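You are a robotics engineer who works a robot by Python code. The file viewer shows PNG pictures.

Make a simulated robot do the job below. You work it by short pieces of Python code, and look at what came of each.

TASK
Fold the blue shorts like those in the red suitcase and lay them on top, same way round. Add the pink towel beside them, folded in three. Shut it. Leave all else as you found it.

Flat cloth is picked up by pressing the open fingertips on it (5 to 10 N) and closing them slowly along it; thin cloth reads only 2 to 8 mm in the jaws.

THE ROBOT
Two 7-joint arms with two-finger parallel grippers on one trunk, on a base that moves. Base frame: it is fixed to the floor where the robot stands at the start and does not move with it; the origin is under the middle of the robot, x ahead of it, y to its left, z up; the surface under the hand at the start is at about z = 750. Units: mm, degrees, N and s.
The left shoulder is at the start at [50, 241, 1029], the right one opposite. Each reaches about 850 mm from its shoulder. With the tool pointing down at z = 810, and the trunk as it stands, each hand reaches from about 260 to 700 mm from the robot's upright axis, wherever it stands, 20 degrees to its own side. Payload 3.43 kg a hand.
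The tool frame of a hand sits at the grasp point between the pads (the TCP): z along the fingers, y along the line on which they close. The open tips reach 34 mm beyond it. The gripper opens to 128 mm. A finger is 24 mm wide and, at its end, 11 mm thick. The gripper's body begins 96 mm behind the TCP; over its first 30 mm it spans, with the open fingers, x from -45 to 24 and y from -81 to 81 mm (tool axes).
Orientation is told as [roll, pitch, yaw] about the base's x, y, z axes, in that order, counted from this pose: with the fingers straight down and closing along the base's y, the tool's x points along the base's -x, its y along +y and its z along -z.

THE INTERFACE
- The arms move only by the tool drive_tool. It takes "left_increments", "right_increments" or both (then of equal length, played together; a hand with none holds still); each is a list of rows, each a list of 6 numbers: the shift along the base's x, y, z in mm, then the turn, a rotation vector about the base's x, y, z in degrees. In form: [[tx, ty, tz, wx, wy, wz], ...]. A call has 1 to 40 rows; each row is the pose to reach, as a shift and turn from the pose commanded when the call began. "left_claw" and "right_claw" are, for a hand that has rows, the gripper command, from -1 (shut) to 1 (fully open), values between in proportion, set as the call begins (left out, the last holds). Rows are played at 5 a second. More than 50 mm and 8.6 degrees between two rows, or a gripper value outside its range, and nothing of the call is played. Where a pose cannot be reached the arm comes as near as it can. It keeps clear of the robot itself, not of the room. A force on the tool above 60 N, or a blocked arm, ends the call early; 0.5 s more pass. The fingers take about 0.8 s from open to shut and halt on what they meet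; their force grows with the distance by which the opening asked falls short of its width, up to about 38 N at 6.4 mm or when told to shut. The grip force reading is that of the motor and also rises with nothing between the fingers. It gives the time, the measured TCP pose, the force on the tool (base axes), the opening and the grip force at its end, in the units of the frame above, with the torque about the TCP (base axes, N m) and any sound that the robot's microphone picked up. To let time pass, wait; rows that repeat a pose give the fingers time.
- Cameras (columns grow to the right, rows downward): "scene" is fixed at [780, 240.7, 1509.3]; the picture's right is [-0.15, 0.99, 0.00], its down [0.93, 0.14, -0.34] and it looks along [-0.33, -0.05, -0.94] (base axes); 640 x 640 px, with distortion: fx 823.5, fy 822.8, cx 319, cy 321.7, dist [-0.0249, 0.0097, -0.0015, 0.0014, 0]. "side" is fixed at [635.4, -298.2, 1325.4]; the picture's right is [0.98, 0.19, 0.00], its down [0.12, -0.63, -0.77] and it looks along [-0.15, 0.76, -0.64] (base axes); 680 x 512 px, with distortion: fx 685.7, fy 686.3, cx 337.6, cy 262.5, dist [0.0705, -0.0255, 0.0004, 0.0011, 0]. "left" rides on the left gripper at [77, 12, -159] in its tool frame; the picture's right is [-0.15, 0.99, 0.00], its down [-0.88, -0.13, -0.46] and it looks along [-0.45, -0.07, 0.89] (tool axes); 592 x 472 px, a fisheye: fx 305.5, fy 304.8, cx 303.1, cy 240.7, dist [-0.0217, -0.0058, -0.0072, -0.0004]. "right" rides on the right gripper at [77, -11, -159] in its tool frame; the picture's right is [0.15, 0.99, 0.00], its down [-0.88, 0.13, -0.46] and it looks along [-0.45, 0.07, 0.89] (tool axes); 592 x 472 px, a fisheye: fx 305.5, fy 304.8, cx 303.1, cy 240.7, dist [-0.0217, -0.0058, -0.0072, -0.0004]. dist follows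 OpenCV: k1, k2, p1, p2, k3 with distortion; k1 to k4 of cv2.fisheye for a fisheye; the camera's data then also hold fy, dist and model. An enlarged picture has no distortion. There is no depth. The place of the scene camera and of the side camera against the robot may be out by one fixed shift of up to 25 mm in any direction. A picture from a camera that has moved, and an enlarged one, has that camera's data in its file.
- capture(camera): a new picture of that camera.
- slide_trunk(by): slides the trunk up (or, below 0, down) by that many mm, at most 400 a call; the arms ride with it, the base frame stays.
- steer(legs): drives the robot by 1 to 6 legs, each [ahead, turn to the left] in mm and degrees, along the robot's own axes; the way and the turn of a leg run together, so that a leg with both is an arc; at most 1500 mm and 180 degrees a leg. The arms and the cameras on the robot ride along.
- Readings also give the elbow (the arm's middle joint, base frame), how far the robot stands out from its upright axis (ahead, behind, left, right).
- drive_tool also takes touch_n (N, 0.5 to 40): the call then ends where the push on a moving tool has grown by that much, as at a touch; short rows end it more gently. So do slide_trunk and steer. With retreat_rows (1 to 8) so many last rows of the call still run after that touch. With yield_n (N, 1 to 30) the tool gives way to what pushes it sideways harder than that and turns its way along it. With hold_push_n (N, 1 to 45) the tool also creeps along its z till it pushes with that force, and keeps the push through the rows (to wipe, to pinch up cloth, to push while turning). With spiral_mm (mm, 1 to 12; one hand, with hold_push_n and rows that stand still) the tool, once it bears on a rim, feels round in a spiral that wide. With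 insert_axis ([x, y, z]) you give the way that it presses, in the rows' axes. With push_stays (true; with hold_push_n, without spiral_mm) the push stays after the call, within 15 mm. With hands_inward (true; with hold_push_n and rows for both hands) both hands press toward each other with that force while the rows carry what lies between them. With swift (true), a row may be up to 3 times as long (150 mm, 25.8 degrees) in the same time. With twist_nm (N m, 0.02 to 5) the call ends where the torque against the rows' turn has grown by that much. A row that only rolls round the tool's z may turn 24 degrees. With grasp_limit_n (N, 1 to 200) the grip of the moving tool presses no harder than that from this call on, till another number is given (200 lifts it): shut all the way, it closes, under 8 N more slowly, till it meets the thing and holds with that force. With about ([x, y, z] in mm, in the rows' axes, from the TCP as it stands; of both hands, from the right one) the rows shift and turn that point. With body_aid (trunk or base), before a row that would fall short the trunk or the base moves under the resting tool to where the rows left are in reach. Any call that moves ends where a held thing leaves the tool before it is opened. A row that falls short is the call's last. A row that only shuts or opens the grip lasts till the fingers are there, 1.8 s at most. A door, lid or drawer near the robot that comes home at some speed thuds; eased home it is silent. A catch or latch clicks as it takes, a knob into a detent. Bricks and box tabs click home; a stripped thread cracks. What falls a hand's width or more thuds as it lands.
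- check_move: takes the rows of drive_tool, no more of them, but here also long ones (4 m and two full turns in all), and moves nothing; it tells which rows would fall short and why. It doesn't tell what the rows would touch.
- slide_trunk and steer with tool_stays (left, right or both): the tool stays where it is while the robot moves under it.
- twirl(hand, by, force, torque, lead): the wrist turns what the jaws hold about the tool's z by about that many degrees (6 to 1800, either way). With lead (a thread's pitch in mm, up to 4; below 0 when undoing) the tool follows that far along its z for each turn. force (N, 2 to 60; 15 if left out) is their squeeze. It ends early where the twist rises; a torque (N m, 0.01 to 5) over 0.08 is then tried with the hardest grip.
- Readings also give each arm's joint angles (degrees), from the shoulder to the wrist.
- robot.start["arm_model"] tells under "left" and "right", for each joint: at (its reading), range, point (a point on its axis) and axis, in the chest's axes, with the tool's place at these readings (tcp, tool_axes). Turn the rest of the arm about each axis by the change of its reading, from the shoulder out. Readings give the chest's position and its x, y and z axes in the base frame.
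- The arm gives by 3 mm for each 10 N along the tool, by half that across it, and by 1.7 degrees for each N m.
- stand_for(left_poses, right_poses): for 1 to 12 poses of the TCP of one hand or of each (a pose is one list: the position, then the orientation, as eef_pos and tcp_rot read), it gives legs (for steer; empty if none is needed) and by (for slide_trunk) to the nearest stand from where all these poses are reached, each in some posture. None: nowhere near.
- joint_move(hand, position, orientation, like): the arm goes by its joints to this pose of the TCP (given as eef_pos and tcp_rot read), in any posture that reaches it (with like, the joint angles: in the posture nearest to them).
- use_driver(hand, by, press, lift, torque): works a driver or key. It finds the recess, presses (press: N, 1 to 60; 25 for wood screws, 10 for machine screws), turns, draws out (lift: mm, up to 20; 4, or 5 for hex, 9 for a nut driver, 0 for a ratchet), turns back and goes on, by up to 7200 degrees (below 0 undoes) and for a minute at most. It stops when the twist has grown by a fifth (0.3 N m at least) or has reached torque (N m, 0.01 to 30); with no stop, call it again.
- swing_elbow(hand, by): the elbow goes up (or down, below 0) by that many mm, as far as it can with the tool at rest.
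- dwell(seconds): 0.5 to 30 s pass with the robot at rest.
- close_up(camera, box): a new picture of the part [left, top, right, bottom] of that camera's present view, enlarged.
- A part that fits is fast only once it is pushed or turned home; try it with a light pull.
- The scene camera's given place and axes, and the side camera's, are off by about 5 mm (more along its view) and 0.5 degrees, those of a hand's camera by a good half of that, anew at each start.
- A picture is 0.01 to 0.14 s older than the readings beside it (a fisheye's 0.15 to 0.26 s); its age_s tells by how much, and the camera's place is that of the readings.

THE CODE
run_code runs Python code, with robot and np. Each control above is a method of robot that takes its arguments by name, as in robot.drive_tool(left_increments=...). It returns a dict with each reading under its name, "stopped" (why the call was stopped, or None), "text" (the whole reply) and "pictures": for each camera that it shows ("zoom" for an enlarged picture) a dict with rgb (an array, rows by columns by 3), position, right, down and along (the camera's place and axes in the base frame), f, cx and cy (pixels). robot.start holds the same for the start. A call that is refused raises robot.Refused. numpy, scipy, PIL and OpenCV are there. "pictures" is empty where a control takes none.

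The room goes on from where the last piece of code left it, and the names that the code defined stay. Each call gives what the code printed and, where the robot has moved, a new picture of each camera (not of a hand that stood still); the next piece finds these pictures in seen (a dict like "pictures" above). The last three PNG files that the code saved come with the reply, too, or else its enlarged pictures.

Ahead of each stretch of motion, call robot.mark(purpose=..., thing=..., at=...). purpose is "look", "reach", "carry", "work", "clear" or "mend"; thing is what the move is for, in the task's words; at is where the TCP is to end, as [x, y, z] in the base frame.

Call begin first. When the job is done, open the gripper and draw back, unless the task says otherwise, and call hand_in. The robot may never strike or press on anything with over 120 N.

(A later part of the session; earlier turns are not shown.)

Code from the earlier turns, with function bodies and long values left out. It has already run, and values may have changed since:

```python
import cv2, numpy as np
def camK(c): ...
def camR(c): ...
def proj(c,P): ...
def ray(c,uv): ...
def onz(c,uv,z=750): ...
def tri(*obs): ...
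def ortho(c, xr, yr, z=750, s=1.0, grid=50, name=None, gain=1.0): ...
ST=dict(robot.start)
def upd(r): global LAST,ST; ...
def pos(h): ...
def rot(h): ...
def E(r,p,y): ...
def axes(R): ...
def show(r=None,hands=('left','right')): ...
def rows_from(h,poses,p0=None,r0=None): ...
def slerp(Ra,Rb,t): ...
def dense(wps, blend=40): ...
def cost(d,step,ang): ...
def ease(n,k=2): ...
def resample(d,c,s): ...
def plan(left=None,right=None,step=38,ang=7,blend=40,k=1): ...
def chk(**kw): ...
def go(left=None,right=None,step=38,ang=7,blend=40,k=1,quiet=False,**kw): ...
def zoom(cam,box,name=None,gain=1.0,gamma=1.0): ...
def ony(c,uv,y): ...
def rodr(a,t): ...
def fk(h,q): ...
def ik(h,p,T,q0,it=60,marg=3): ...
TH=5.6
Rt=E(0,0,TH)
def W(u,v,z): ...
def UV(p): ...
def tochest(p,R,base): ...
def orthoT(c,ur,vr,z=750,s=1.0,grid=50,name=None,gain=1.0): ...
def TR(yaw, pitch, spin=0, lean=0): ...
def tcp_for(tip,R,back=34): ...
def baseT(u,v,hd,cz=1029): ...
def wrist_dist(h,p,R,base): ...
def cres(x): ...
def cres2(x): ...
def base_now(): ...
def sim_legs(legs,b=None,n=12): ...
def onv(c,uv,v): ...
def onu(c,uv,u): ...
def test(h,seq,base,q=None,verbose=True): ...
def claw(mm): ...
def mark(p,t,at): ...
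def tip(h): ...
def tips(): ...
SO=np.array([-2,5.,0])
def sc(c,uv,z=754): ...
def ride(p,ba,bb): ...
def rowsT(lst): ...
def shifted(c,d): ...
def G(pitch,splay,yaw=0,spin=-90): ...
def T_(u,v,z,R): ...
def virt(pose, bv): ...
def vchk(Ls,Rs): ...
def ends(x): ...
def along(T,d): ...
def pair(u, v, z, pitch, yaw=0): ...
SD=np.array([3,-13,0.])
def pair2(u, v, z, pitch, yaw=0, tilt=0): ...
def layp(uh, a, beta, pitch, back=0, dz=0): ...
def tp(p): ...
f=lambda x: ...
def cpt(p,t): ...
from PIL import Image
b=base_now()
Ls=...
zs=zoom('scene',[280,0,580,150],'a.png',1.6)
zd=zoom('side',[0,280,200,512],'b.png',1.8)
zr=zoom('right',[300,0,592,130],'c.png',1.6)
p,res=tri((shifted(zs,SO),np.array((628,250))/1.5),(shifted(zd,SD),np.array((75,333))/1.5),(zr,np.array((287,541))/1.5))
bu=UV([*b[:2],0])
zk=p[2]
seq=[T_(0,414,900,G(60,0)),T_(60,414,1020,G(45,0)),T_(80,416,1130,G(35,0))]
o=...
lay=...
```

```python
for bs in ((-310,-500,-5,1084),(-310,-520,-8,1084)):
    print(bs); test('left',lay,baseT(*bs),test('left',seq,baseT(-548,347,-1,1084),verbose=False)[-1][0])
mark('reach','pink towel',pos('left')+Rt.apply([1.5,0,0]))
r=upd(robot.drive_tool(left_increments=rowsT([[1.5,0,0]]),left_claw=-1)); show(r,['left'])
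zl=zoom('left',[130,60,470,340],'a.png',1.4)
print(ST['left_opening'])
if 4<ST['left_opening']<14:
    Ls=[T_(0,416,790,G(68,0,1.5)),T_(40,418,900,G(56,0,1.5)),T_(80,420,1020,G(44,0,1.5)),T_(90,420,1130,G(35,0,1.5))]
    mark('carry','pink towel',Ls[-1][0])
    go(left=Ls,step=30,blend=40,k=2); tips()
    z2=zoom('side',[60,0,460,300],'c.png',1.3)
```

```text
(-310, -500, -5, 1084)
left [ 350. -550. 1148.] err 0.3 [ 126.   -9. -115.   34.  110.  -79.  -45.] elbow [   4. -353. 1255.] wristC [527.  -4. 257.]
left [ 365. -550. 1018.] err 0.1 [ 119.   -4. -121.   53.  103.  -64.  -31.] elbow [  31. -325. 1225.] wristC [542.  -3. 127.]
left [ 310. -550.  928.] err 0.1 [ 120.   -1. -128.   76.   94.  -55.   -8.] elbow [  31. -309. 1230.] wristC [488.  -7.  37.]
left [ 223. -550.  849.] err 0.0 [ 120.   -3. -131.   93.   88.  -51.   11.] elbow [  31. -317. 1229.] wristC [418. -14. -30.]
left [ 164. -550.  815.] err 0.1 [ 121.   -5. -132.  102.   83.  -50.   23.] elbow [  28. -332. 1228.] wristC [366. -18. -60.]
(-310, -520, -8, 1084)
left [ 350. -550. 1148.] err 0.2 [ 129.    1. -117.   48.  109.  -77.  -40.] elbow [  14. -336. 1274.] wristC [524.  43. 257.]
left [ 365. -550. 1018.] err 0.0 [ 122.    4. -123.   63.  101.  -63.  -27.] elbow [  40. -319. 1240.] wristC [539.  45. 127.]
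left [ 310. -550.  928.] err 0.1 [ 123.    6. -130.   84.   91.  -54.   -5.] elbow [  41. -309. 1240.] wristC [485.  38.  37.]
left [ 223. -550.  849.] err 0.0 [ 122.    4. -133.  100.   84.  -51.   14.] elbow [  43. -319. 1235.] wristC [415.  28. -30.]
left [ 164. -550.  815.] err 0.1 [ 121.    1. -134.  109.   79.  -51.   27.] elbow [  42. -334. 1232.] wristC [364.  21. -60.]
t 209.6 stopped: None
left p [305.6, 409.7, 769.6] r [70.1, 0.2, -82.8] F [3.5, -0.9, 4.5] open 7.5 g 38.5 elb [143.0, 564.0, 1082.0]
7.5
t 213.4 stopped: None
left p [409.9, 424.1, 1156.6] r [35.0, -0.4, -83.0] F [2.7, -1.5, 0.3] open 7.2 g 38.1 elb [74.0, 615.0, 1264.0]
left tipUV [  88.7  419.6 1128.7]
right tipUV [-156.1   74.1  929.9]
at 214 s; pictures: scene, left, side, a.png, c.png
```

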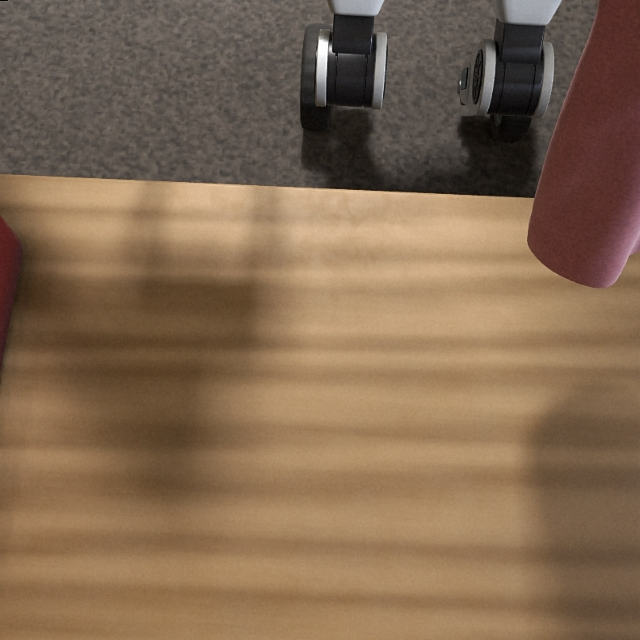

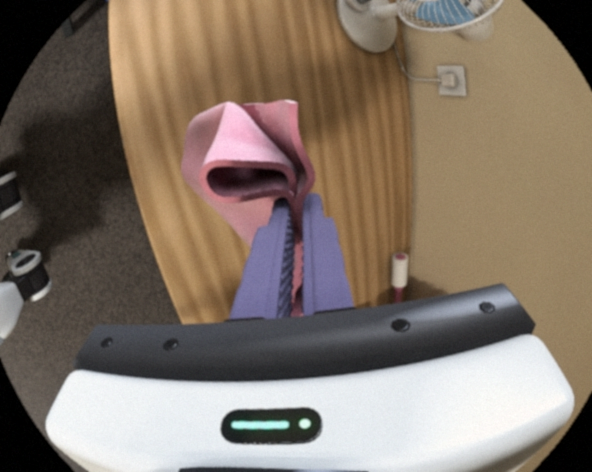

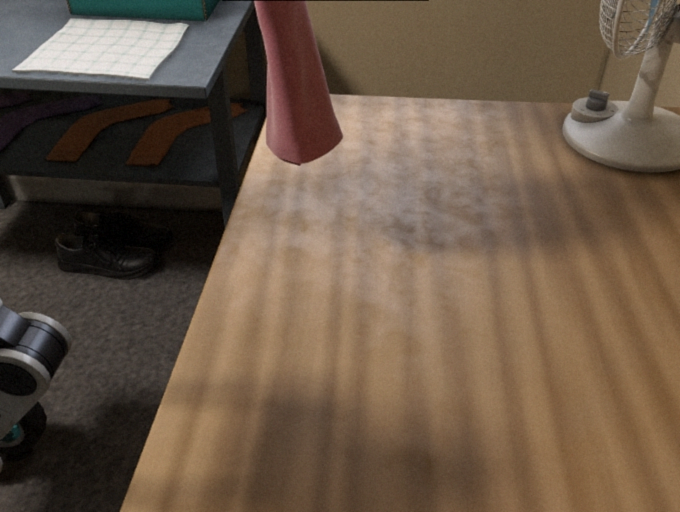

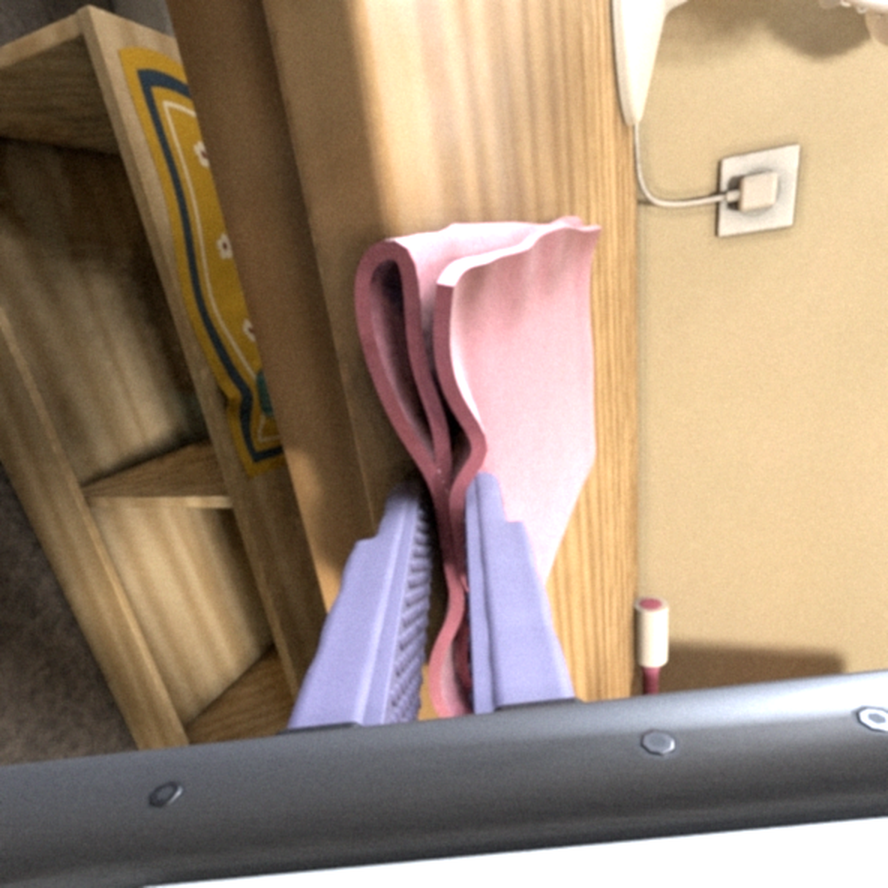

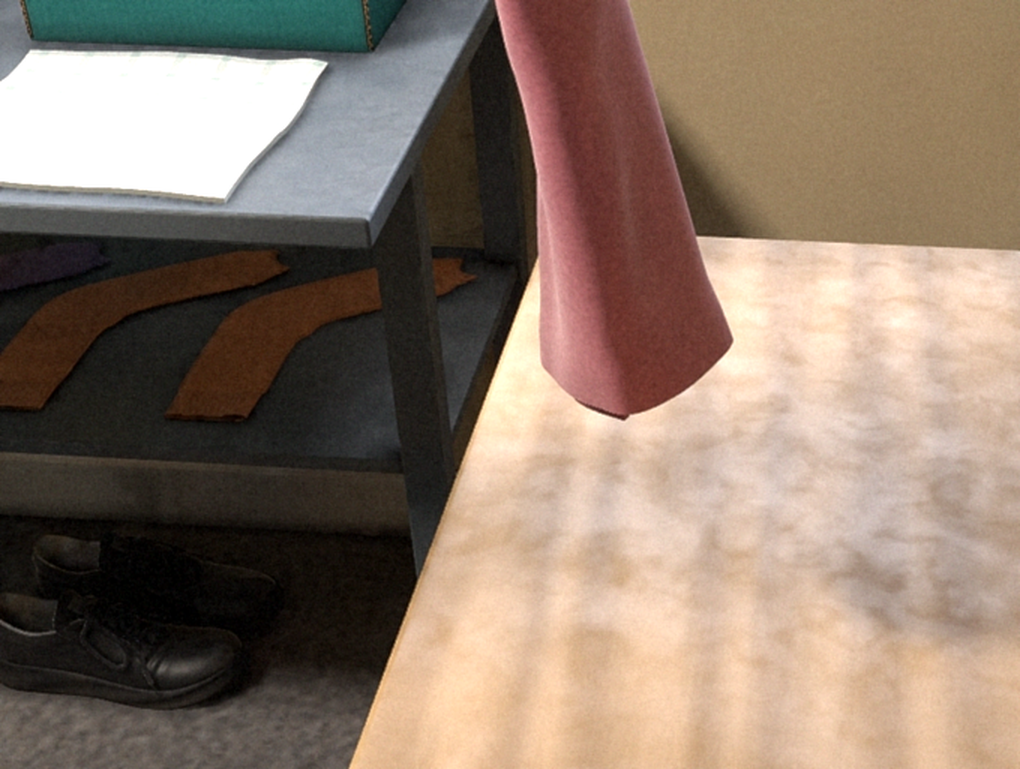

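```python
zl=zoom('left',[150,70,380,300],'a.png',1.3)
zs=zoom('scene',[440,0,640,320],'b.png',1.5)
c=robot.capture(camera='right')['pictures']['right']
print(proj(c,W(70,420,1000)),proj(c,W(70,420,900)))
Image.fromarray(c['rgb']).resize((1184,944),Image.LANCZOS).save('c.png')
```

```text
[[520.8 418.6]] [[500.1 368.5]]
at 217 s; pictures: a.png, b.png, c.png
```

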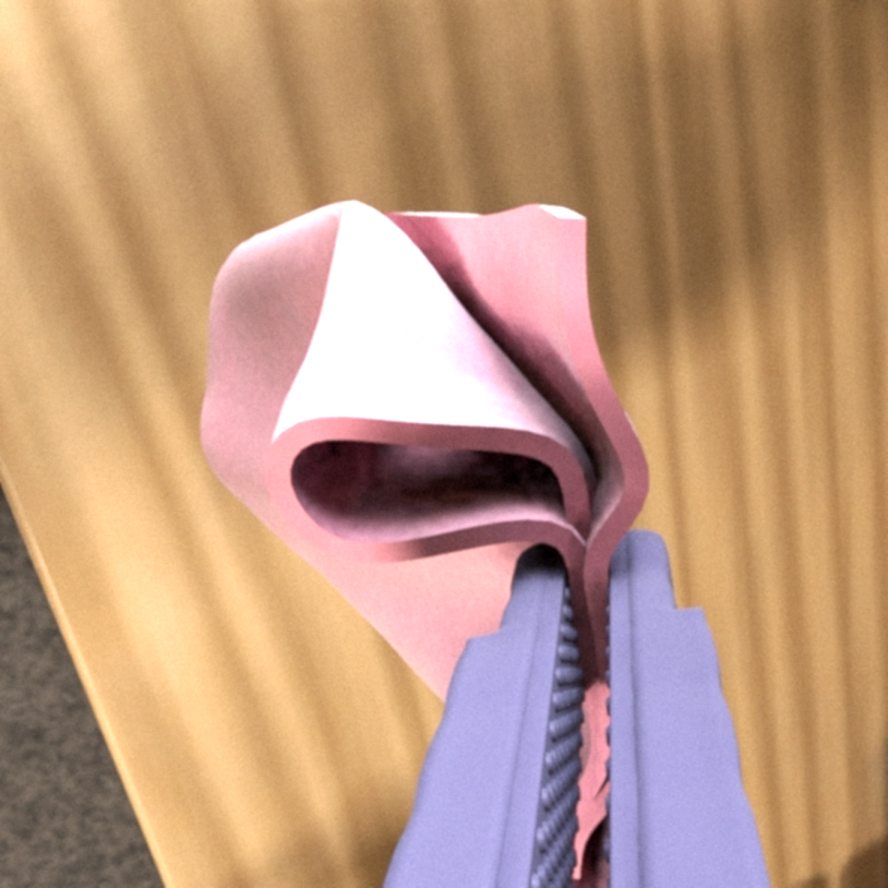

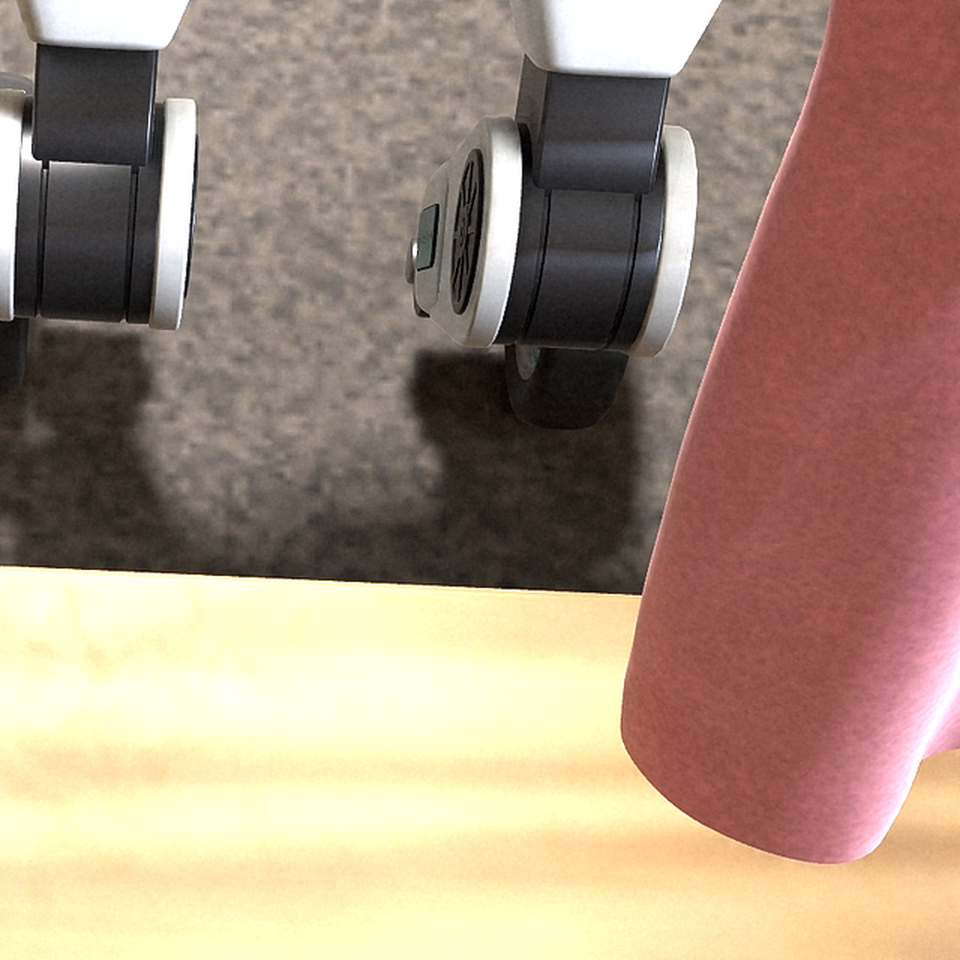

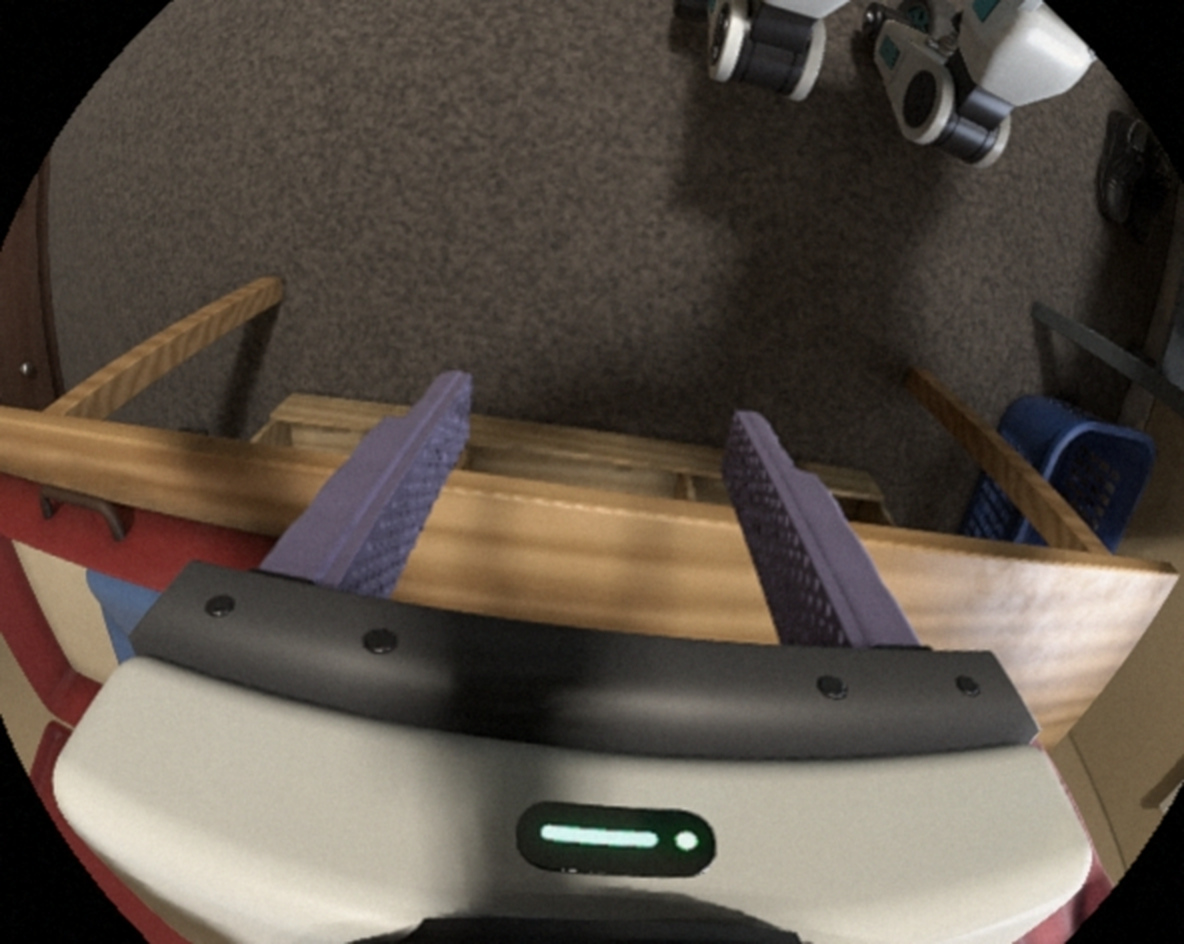

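```python
z2=zoom('side',[240,60,370,180],'c.png',1.5)
S=shifted(zs,SO); D=shifted(z2,SD)
for zz in (890,900):
    print(zz,'scene',[UV(onz(S,np.array(q)/1.5,zz))[0,:2].round().tolist() for q in ((622,730),(660,792),(740,840),(830,862),(880,845),(925,760),(958,750))])
zz2=zoom('side',[60,0,460,300]); D=shifted(zz2,SD)
for zz in (890,900):
    print(zz,'side',[UV(onz(D,np.array(q)/1.5,zz))[0,:2].round().tolist() for q in ((542,360),(575,398),(627,417),(690,390),(733,342))])
for zz in (900,):
    print('left',[UV(onz(zl,np.array(q)/1.5,zz))[0,:2].round().tolist() for q in ((203,440),(215,280),(240,248),(340,205),(400,215),(440,690),(330,570))])
print('top', [UV(onz(zl,np.array(q)/1.5,1115))[0,:2].round().tolist() for q in ((268,470),(585,215),(350,203))])
```

```text
890 scene [[118.0, 363.0], [136.0, 373.0], [149.0, 394.0], [154.0, 418.0], [149.0, 432.0], [122.0, 446.0], [119.0, 456.0]]
900 scene [[123.0, 361.0], [141.0, 370.0], [154.0, 391.0], [159.0, 415.0], [153.0, 429.0], [127.0, 442.0], [124.0, 452.0]]
890 side [[73.0, 414.0], [95.0, 380.0], [121.0, 366.0], [148.0, 393.0], [165.0, 441.0]]
900 side [[77.0, 397.0], [98.0, 364.0], [124.0, 350.0], [150.0, 376.0], [166.0, 423.0]]
left [[62.0, 434.0], [83.0, 488.0], [95.0, 497.0], [136.0, 507.0], [160.0, 501.0], [132.0, 299.0], [96.0, 371.0]]
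top [[30.0, 460.0], [104.0, 494.0], [56.0, 501.0]]
at 217 s; pictures: c.png
```

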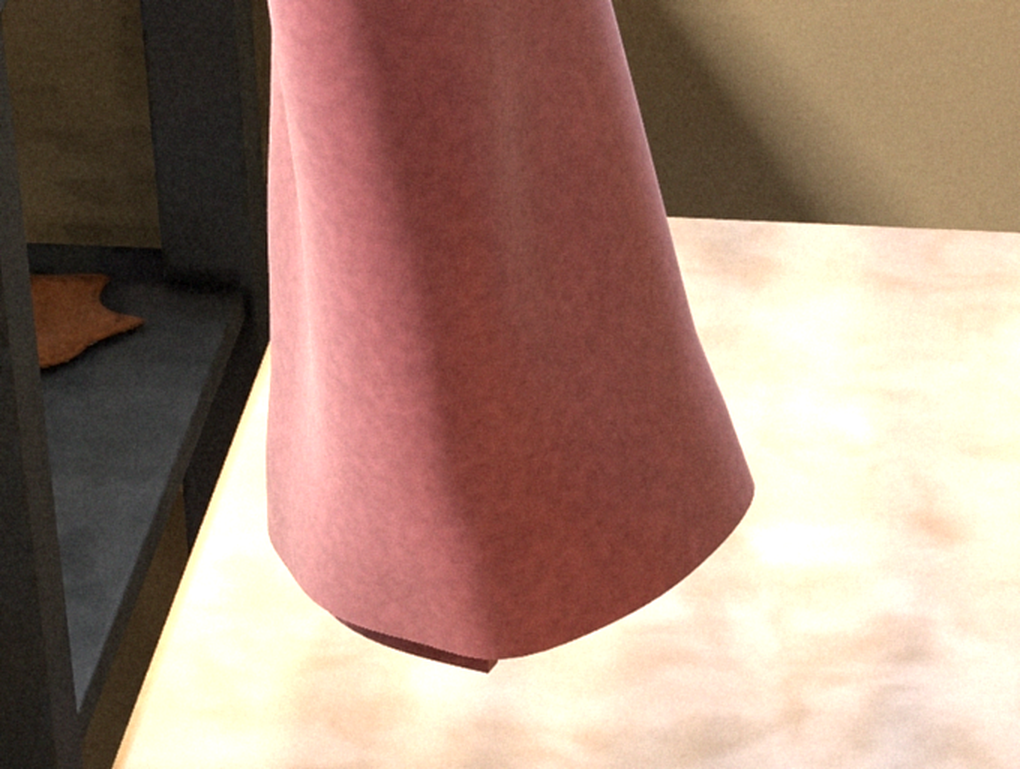

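```python
from scipy.optimize import least_squares
b0=base_now(); tg=baseT(-315,-520,-8)
def f(x):
    e=sim_legs([[90,x[0]],[x[1],0],[140,x[2]]],b0,40)[-1]; return e-np.array(tg[:3])
s=least_squares(f,[-80,650,70]).x; legs=[[90,round(s[0],1)],[round(s[1]),0],[140,round(s[2],1)]]; print(legs)
tr=sim_legs(legs,b0,6)
for t in tr:
    pts={'L':tip('left'),'R':tip('right'),'Rel':np.array(ST['right_elbow']),'Lel':np.array(ST['left_elbow'])}
    kn=[np.array([*(E(0,0,b0[2]).apply([220,s_*190,0])[:2]+b0[:2]),0]) for s_ in(1,-1)]
    print(UV([t[0],t[1],0])[:2].round(),round(t[2]-TH),{k:UV(ride(p,b0,t))[:2].round().tolist() for k,p in pts.items()},[UV(ride(p,b0,t))[:2].round().tolist() for p in kn])
```

```text
[[90, np.float64(-82.4)], [723, 0], [140, np.float64(75.5)]]
[-533.  345.] -15 {'L': [102.0, 264.0], 'R': [-217.0, -13.0], 'Rel': [-458.0, -196.0], 'Lel': [-170.0, 560.0]} [[-272.0, 473.0], [-369.0, 105.0]]
[-520.  340.] -29 {'L': [79.0, 110.0], 'R': [-298.0, -84.0], 'Rel': [-574.0, -204.0], 'Lel': [-116.0, 462.0]} [[-235.0, 402.0], [-417.0, 68.0]]
[-507.  331.] -42 {'L': [19.0, -34.0], 'R': [-392.0, -133.0], 'Rel': [-690.0, -184.0], 'Lel': [-86.0, 354.0]} [[-217.0, 324.0], [-472.0, 43.0]]
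[-497.  320.] -56 {'L': [-73.0, -160.0], 'R': [-496.0, -158.0], 'Rel': [-797.0, -137.0], 'Lel': [-83.0, 242.0]} [[-217.0, 244.0], [-532.0, 31.0]]
[-491.  307.] -70 {'L': [-192.0, -261.0], 'R': [-603.0, -158.0], 'Rel': [-890.0, -66.0], 'Lel': [-106.0, 133.0]} [[-236.0, 166.0], [-593.0, 34.0]]
[-487.  292.] -84 {'L': [-332.0, -330.0], 'R': [-706.0, -133.0], 'Rel': [-964.0, 25.0], 'Lel': [-155.0, 32.0]} [[-274.0, 95.0], [-651.0, 52.0]]
[-474.  172.] -84 {'L': [-318.0, -450.0], 'R': [-693.0, -253.0], 'Rel': [-950.0, -95.0], 'Lel': [-142.0, -88.0]} [[-260.0, -25.0], [-637.0, -68.0]]
[-460.   52.] -84 {'L': [-304.0, -569.0], 'R': [-679.0, -372.0], 'Rel': [-936.0, -215.0], 'Lel': [-128.0, -208.0]} [[-246.0, -145.0], [-624.0, -188.0]]
[-446.  -67.] -84 {'L': [-291.0, -689.0], 'R': [-665.0, -492.0], 'Rel': [-923.0, -335.0], 'Lel': [-114.0, -327.0]} [[-233.0, -264.0], [-610.0, -307.0]]
[-433. -187.] -84 {'L': [-277.0, -809.0], 'R': [-652.0, -612.0], 'Rel': [-909.0, -454.0], 'Lel': [-101.0, -447.0]} [[-219.0, -384.0], [-597.0, -427.0]]
[-419. -307.] -84 {'L': [-263.0, -929.0], 'R': [-638.0, -732.0], 'Rel': [-895.0, -574.0], 'Lel': [-87.0, -567.0]} [[-205.0, -504.0], [-583.0, -547.0]]
[-405. -426.] -84 {'L': [-250.0, -1048.0], 'R': [-625.0, -851.0], 'Rel': [-882.0, -694.0], 'Lel': [-73.0, -687.0]} [[-192.0, -624.0], [-569.0, -666.0]]
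[-400. -449.] -71 {'L': [-113.0, -1022.0], 'R': [-522.0, -912.0], 'Rel': [-807.0, -814.0], 'Lel': [-20.0, -631.0]} [[-149.0, -595.0], [-508.0, -719.0]]
[-390. -470.] -58 {'L': [15.0, -967.0], 'R': [-408.0, -948.0], 'Rel': [-708.0, -915.0], 'Lel': [21.0, -565.0]} [[-113.0, -558.0], [-436.0, -757.0]]
[-376. -489.] -46 {'L': [128.0, -885.0], 'R': [-289.0, -959.0], 'Rel': [-589.0, -992.0], 'Lel': [46.0, -491.0]} [[-86.0, -514.0], [-358.0, -779.0]]
[-358. -503.] -33 {'L': [220.0, -781.0], 'R': [-171.0, -943.0], 'Rel': [-456.0, -1041.0], 'Lel': [54.0, -414.0]} [[-70.0, -465.0], [-278.0, -783.0]]
[-337. -514.] -21 {'L': [287.0, -659.0], 'R': [-58.0, -903.0], 'Rel': [-316.0, -1060.0], 'Lel': [46.0, -337.0]} [[-64.0, -414.0], [-198.0, -769.0]]
[-314. -520.] -8 {'L': [327.0, -525.0], 'R': [42.0, -838.0], 'Rel': [-175.0, -1048.0], 'Lel': [21.0, -264.0]} [[-70.0, -362.0], [-123.0, -739.0]]
at 217 s; pictures: none, as the robot has not moved
```

```python
tg=baseT(-318,-535,-8)
s=least_squares(f,[-80,650,70]).x; legs=[[90,float(round(s[0],1))],[float(round(s[1])),0],[140,float(round(s[2],1))]]; print(legs)
mark('carry','pink towel',W(305,-540,1157))
r=upd(robot.steer(legs=legs)); show(r); tips(); b=base_now(); print(UV([*b[:2],0]),b[2]-TH)
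zl=zoom('left',[100,0,520,340],'a.png',1.3)
```

```text
[[90, -82.7], [738.0, 0], [140, 75.8]]
t 227.7 stopped: None
left p [725.9, -507.8, 1156.2] r [34.8, -0.2, -90.2] F [4.4, -1.4, -0.3] open 7.0 g 38.1 elb [418.0, -277.0, 1264.0]
right p [486.8, -845.4, 963.8] r [-0.1, -4.0, -2.0] F [-1.5, -0.7, -0.5] open 87.9 g 0.1 elb [291.0, -1073.0, 1122.0]
left tipUV [ 312.  -541.  1128.3]
right tipUV [  24.1 -852.   929.9]
[-329.1 -529.3    0. ] -8.580865168779276
at 228 s; pictures: scene, right, left, side, a.png
```

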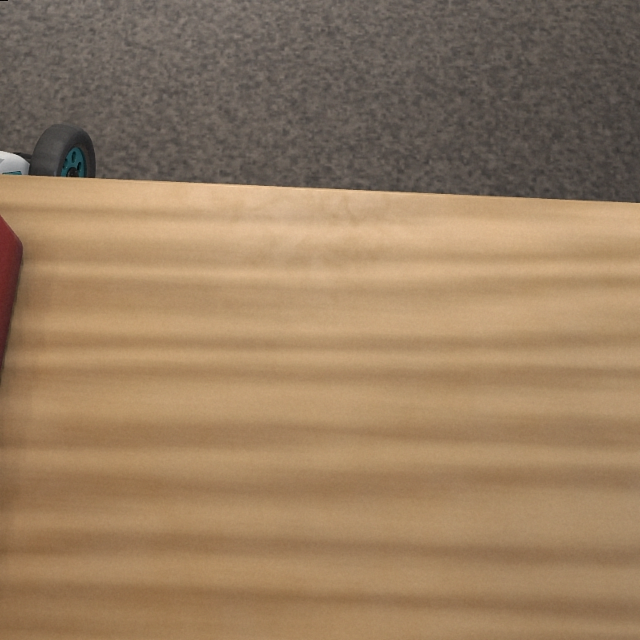

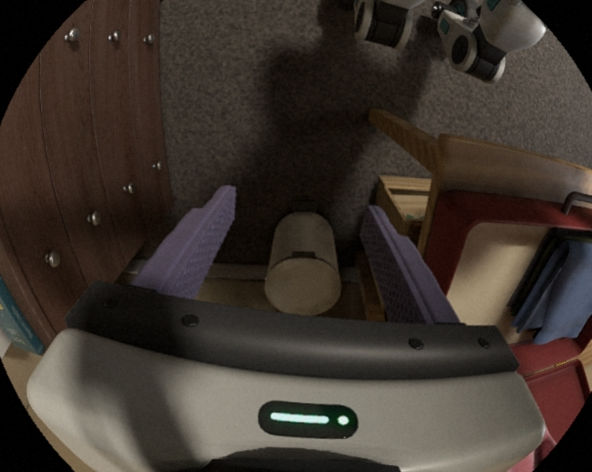

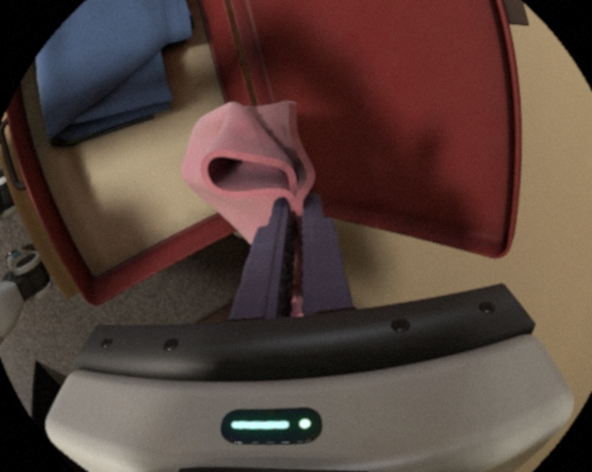

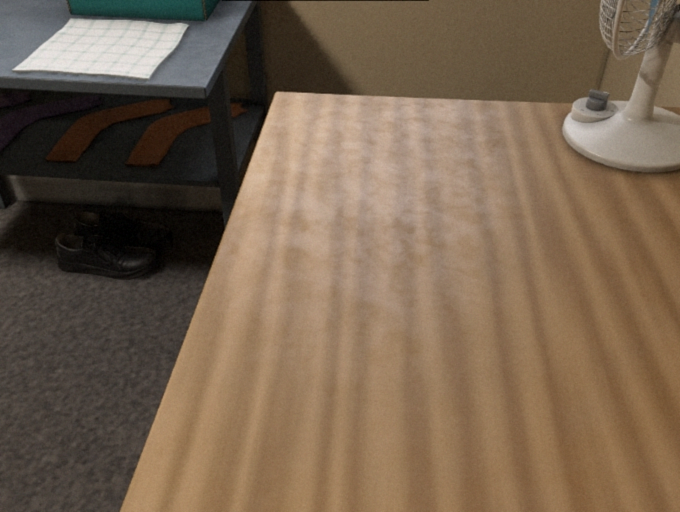

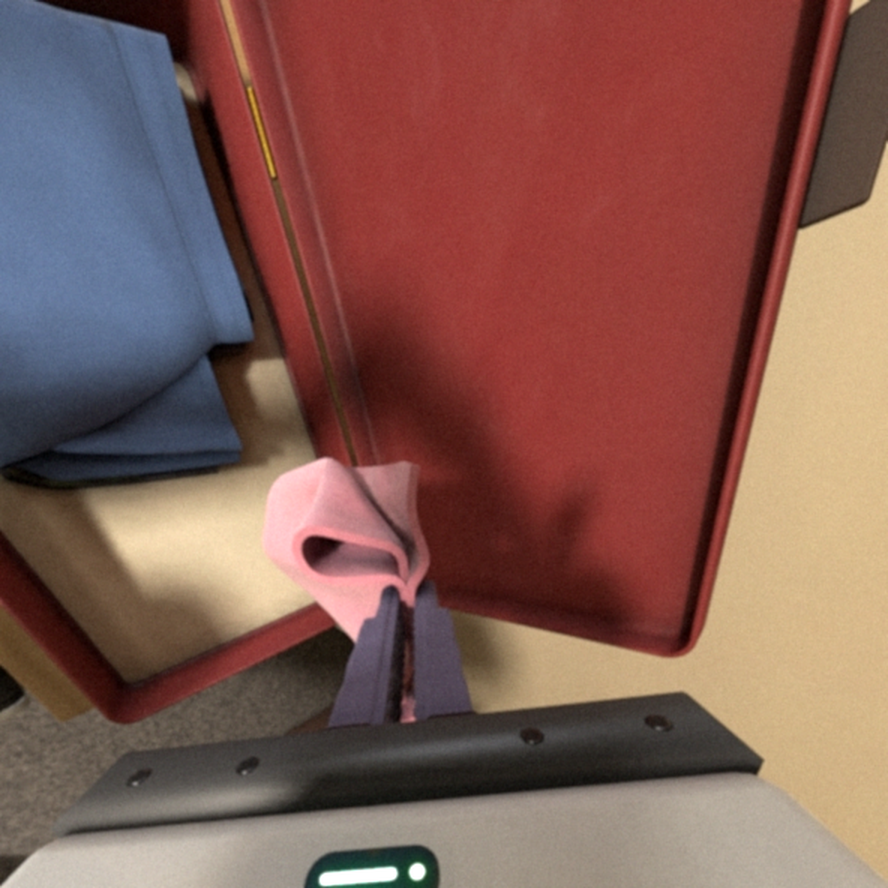

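```python
for n,q,zz in (('shorts edge near',(10,482),760),('shorts edge far',(240,460),765),('shorts edge mid',(120,483),760),('floor near-right corner',(125,683),756),('floor right wall',(318,603),756),('floor far wall',(315,455),756),('floor far wall2',(260,290),756),('rim corner',(122,722),857),('rim right',(325,632),857),('rim near',(0,605),857)):
    print(n,UV(onz(zl,np.array(q)/1.5,zz)).round())
TAB1=zoom('left',[440,0,592,152],'a.png',1.6)
FULL1=seen['left']
zr=zoom('right',[400,150,592,400],'b.png',1.7)
```

```text
shorts edge near [[ 108. -406.  760.]]
shorts edge far [[ 321. -435.  765.]]
shorts edge mid [[ 191. -428.  760.]]
floor near-right corner [[  73. -644.  756.]]
floor right wall [[ 346. -655.  756.]]
floor far wall [[ 423. -451.  756.]]
floor far wall2 [[ 424. -273.  756.]]
rim corner [[  76. -647.  857.]]
rim right [[ 316. -660.  857.]]
rim near [[  68. -499.  857.]]
at 230 s; pictures: a.png, b.png
```

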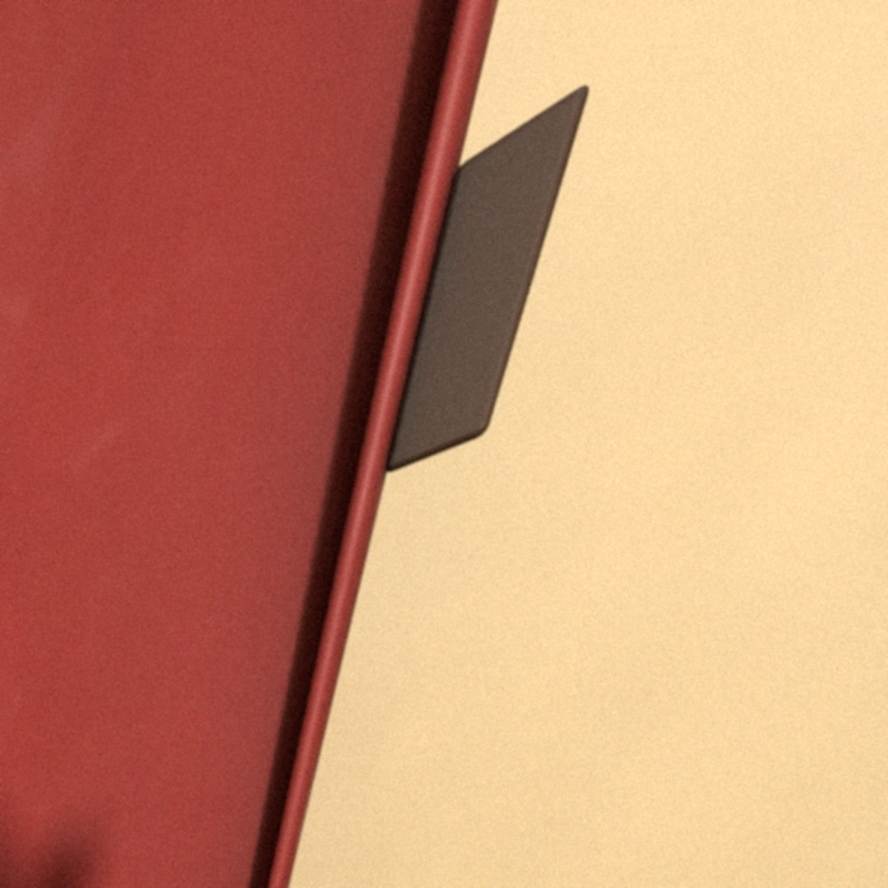

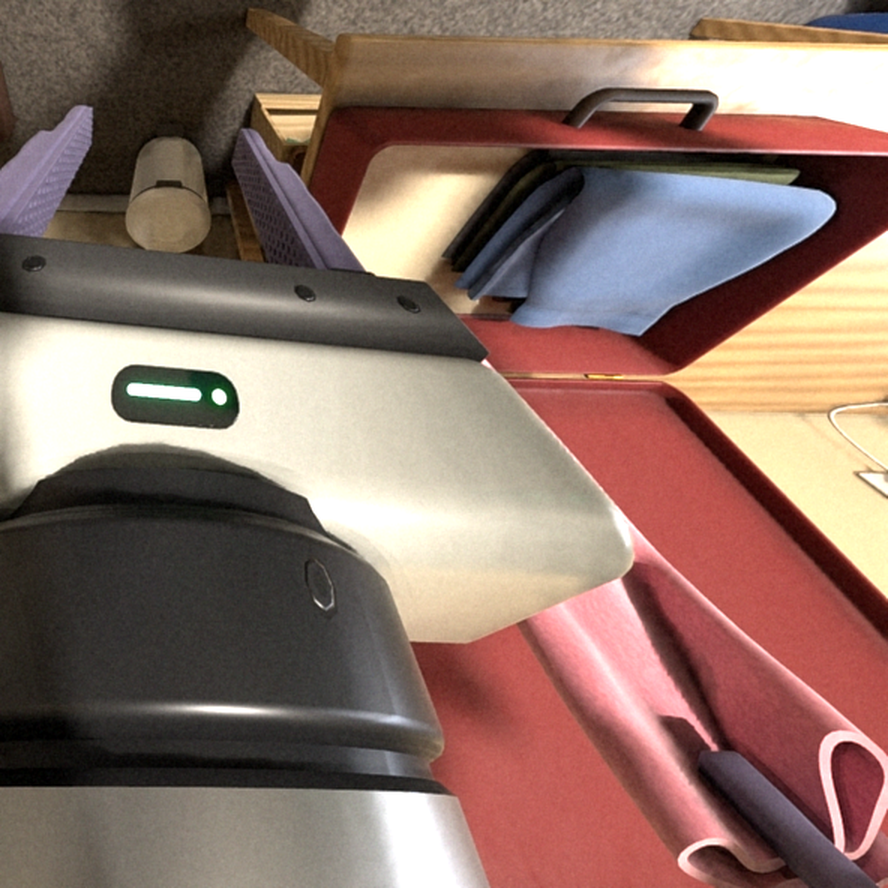

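```python
V=-548
La=[T_(330,V,1075,G(35,0)),T_(366,V,1020,G(37,0)),T_(366,V,994,G(38,0)),T_(338,V,976,G(38,0)),T_(292,V,926,G(38,0))]
Lb=[T_(236,V,860,G(35,0)),T_(190,V,810,G(29,0)),T_(176,V,790,G(26,0))]
p=plan(La,None,20,7,15,2); print(len(p['left_increments']),robot.check_move(**p)['text'])
print(vchk(La+Lb,None))
o=test('left',La+Lb,base_now())
```

```text
15 every row is in reach
every row is in reach
left [ 310. -548. 1103.] err 0.1 [ 123.   12. -103.   67.   90.  -81.  -28.] elbow [  22. -294. 1245.] wristC [501.  57. 212.]
left [ 346. -548. 1047.] err 0.1 [ 117.   11. -106.   66.   85.  -74.  -26.] elbow [  37. -298. 1217.] wristC [529.  61. 152.]
left [ 345. -548. 1021.] err 0.0 [ 115.   12. -108.   70.   82.  -71.  -22.] elbow [  41. -293. 1209.] wristC [526.  60. 123.]
left [ 317. -548. 1003.] err 0.0 [ 116.   15. -109.   79.   80.  -71.  -15.] elbow [  39. -279. 1211.] wristC [498.  56. 105.]
left [ 271. -548.  953.] err 0.1 [ 115.   17. -112.   93.   75.  -71.   -1.] elbow [  41. -267. 1205.] wristC [453.  49.  55.]
left [ 216. -548.  888.] err 0.1 [ 112.   17. -115.  103.   70.  -71.   11.] elbow [  48. -269. 1188.] wristC [408.  43.  -3.]
left [ 174. -548.  840.] err 0.0 [ 108.   16. -116.  107.   70.  -70.   15.] elbow [  54. -273. 1167.] wristC [387.  39. -38.]
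left [ 161. -548.  821.] err 0.0 [ 106.   16. -117.  107.   71.  -69.   15.] elbow [  57. -274. 1157.] wristC [385.  39. -51.]
at 230 s; pictures: scene, side
```

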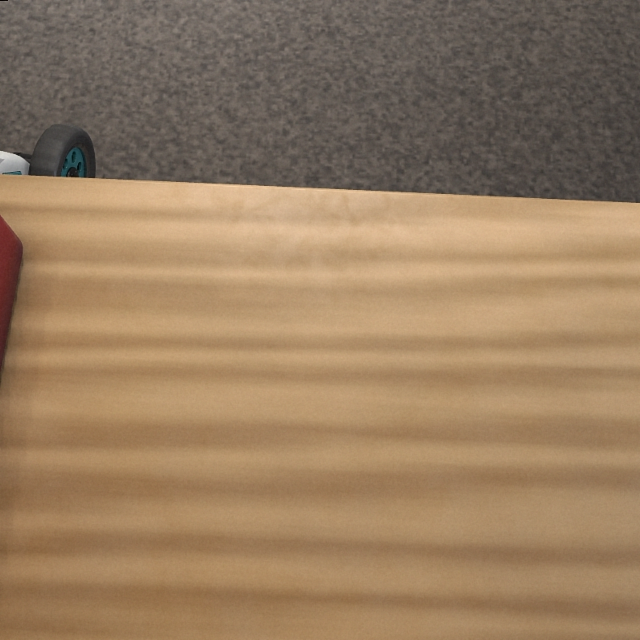

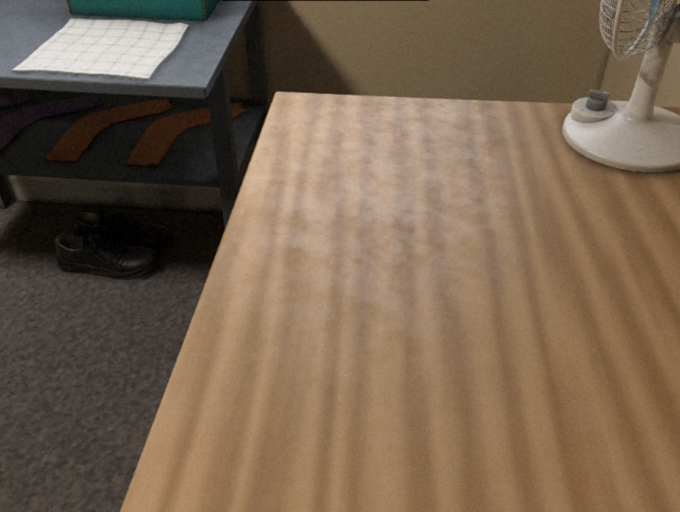

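```python
mark('carry','pink towel',La[-1][0])
go(left=La,step=20,blend=15,k=2); tips()
zl=zoom('left',[150,50,430,330],'a.png',1.5); zr=zoom('right',[420,170,592,400],'b.png',1.8)
```

```text
t 233.0 stopped: None
left p [704.4, -518.6, 952.6] r [37.7, -0.2, -84.4] F [3.1, -0.8, 2.2] open 7.0 g 37.7 elb [449.0, -260.0, 1202.0]
left tipUV [ 291.  -547.7  925.7]
right tipUV [  24.3 -851.9  929.9]
at 233 s; pictures: scene, left, side, a.png, b.png
```

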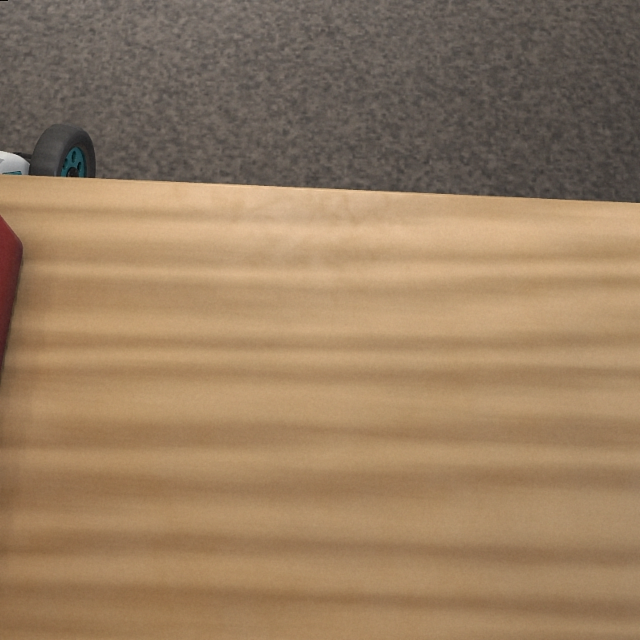

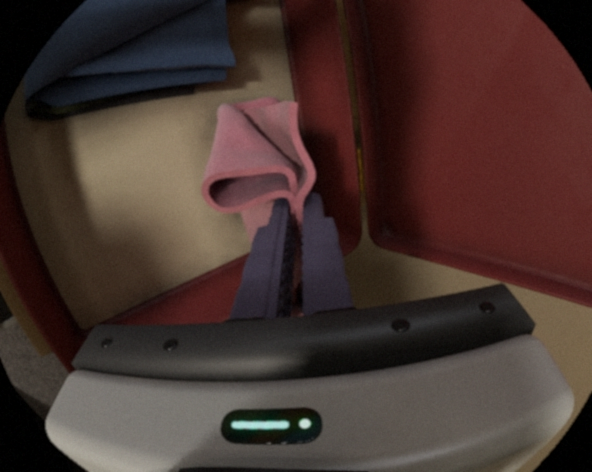

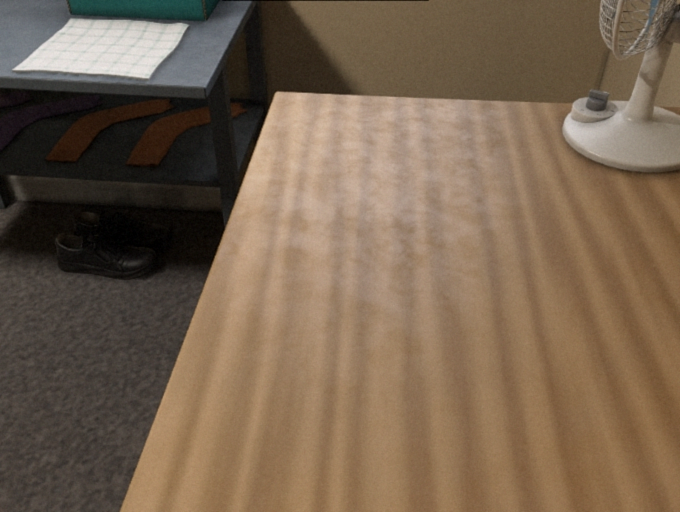

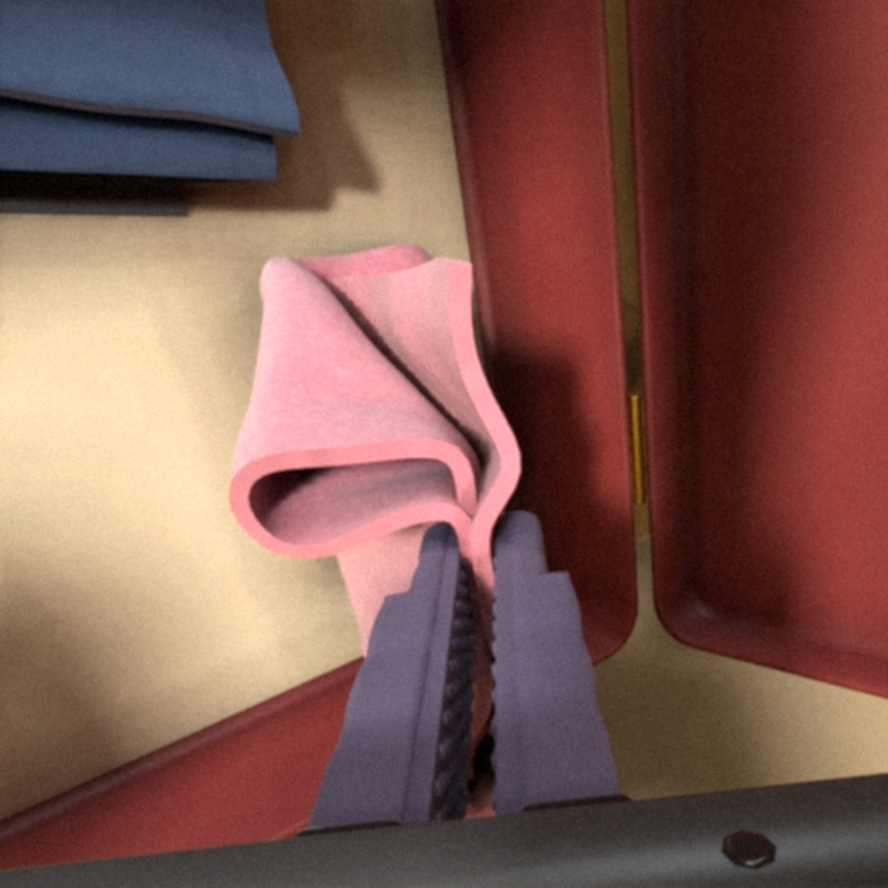

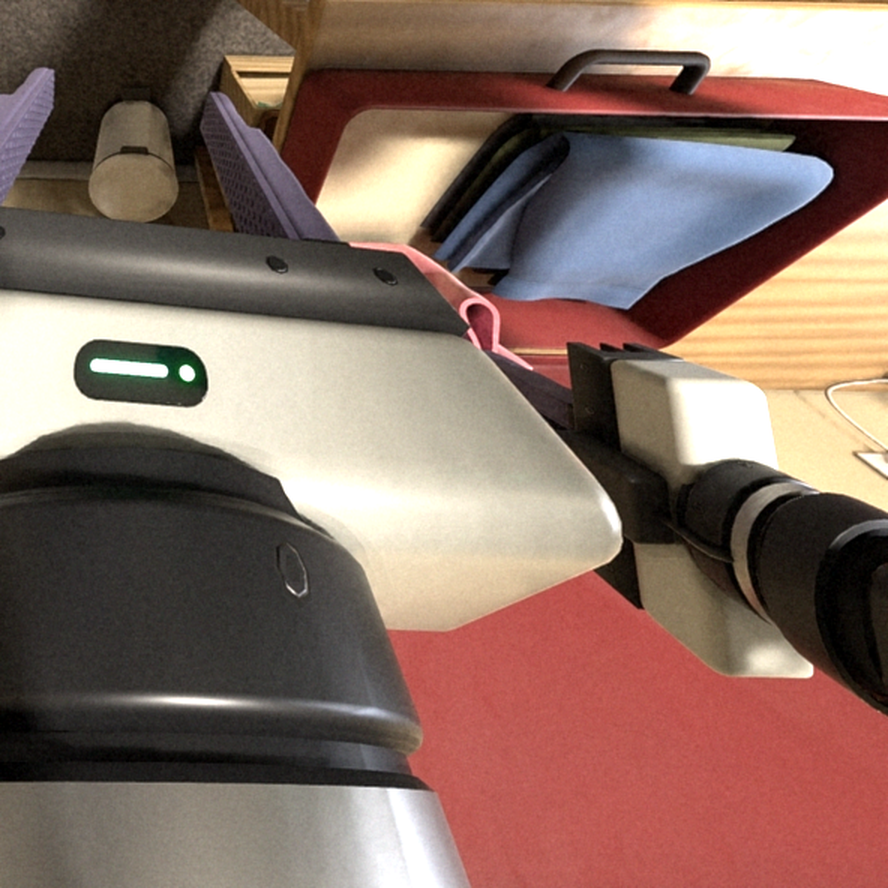

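```python
for n,q,zz in (('end',(425,252),762),('left edge',(310,256),762),('floor touch right',(345,580),758),('right2',(365,650),758)):
    print(n,UV(onz(zl,np.array(q)/1.5,zz)).round())
Lb=[T_(236,V,860,G(36,0)),T_(192,V,812,G(30,0)),T_(178,V,792,G(27,0))]
mark('carry','pink towel',Lb[-1][0])
go(left=Lb,step=18,blend=15,k=2); tips()
zl=zoom('left',[150,30,450,330],'a.png',1.6); zr=zoom('right',[420,170,592,400],'b.png',1.8)
```

```text
end [[ 392. -468.  762.]]
left edge [[ 335. -463.  762.]]
floor touch right [[ 316. -606.  758.]]
right2 [[ 317. -646.  758.]]
t 236.3 stopped: None
left p [597.9, -529.7, 822.9] r [27.5, 0.2, -84.4] F [4.2, -1.1, 1.8] open 7.0 g 37.8 elb [466.0, -268.0, 1157.0]
left tipUV [ 178.9 -548.1  792.7]
right tipUV [  24.1 -852.   929.9]
at 236 s; pictures: scene, left, side, a.png, b.png
```

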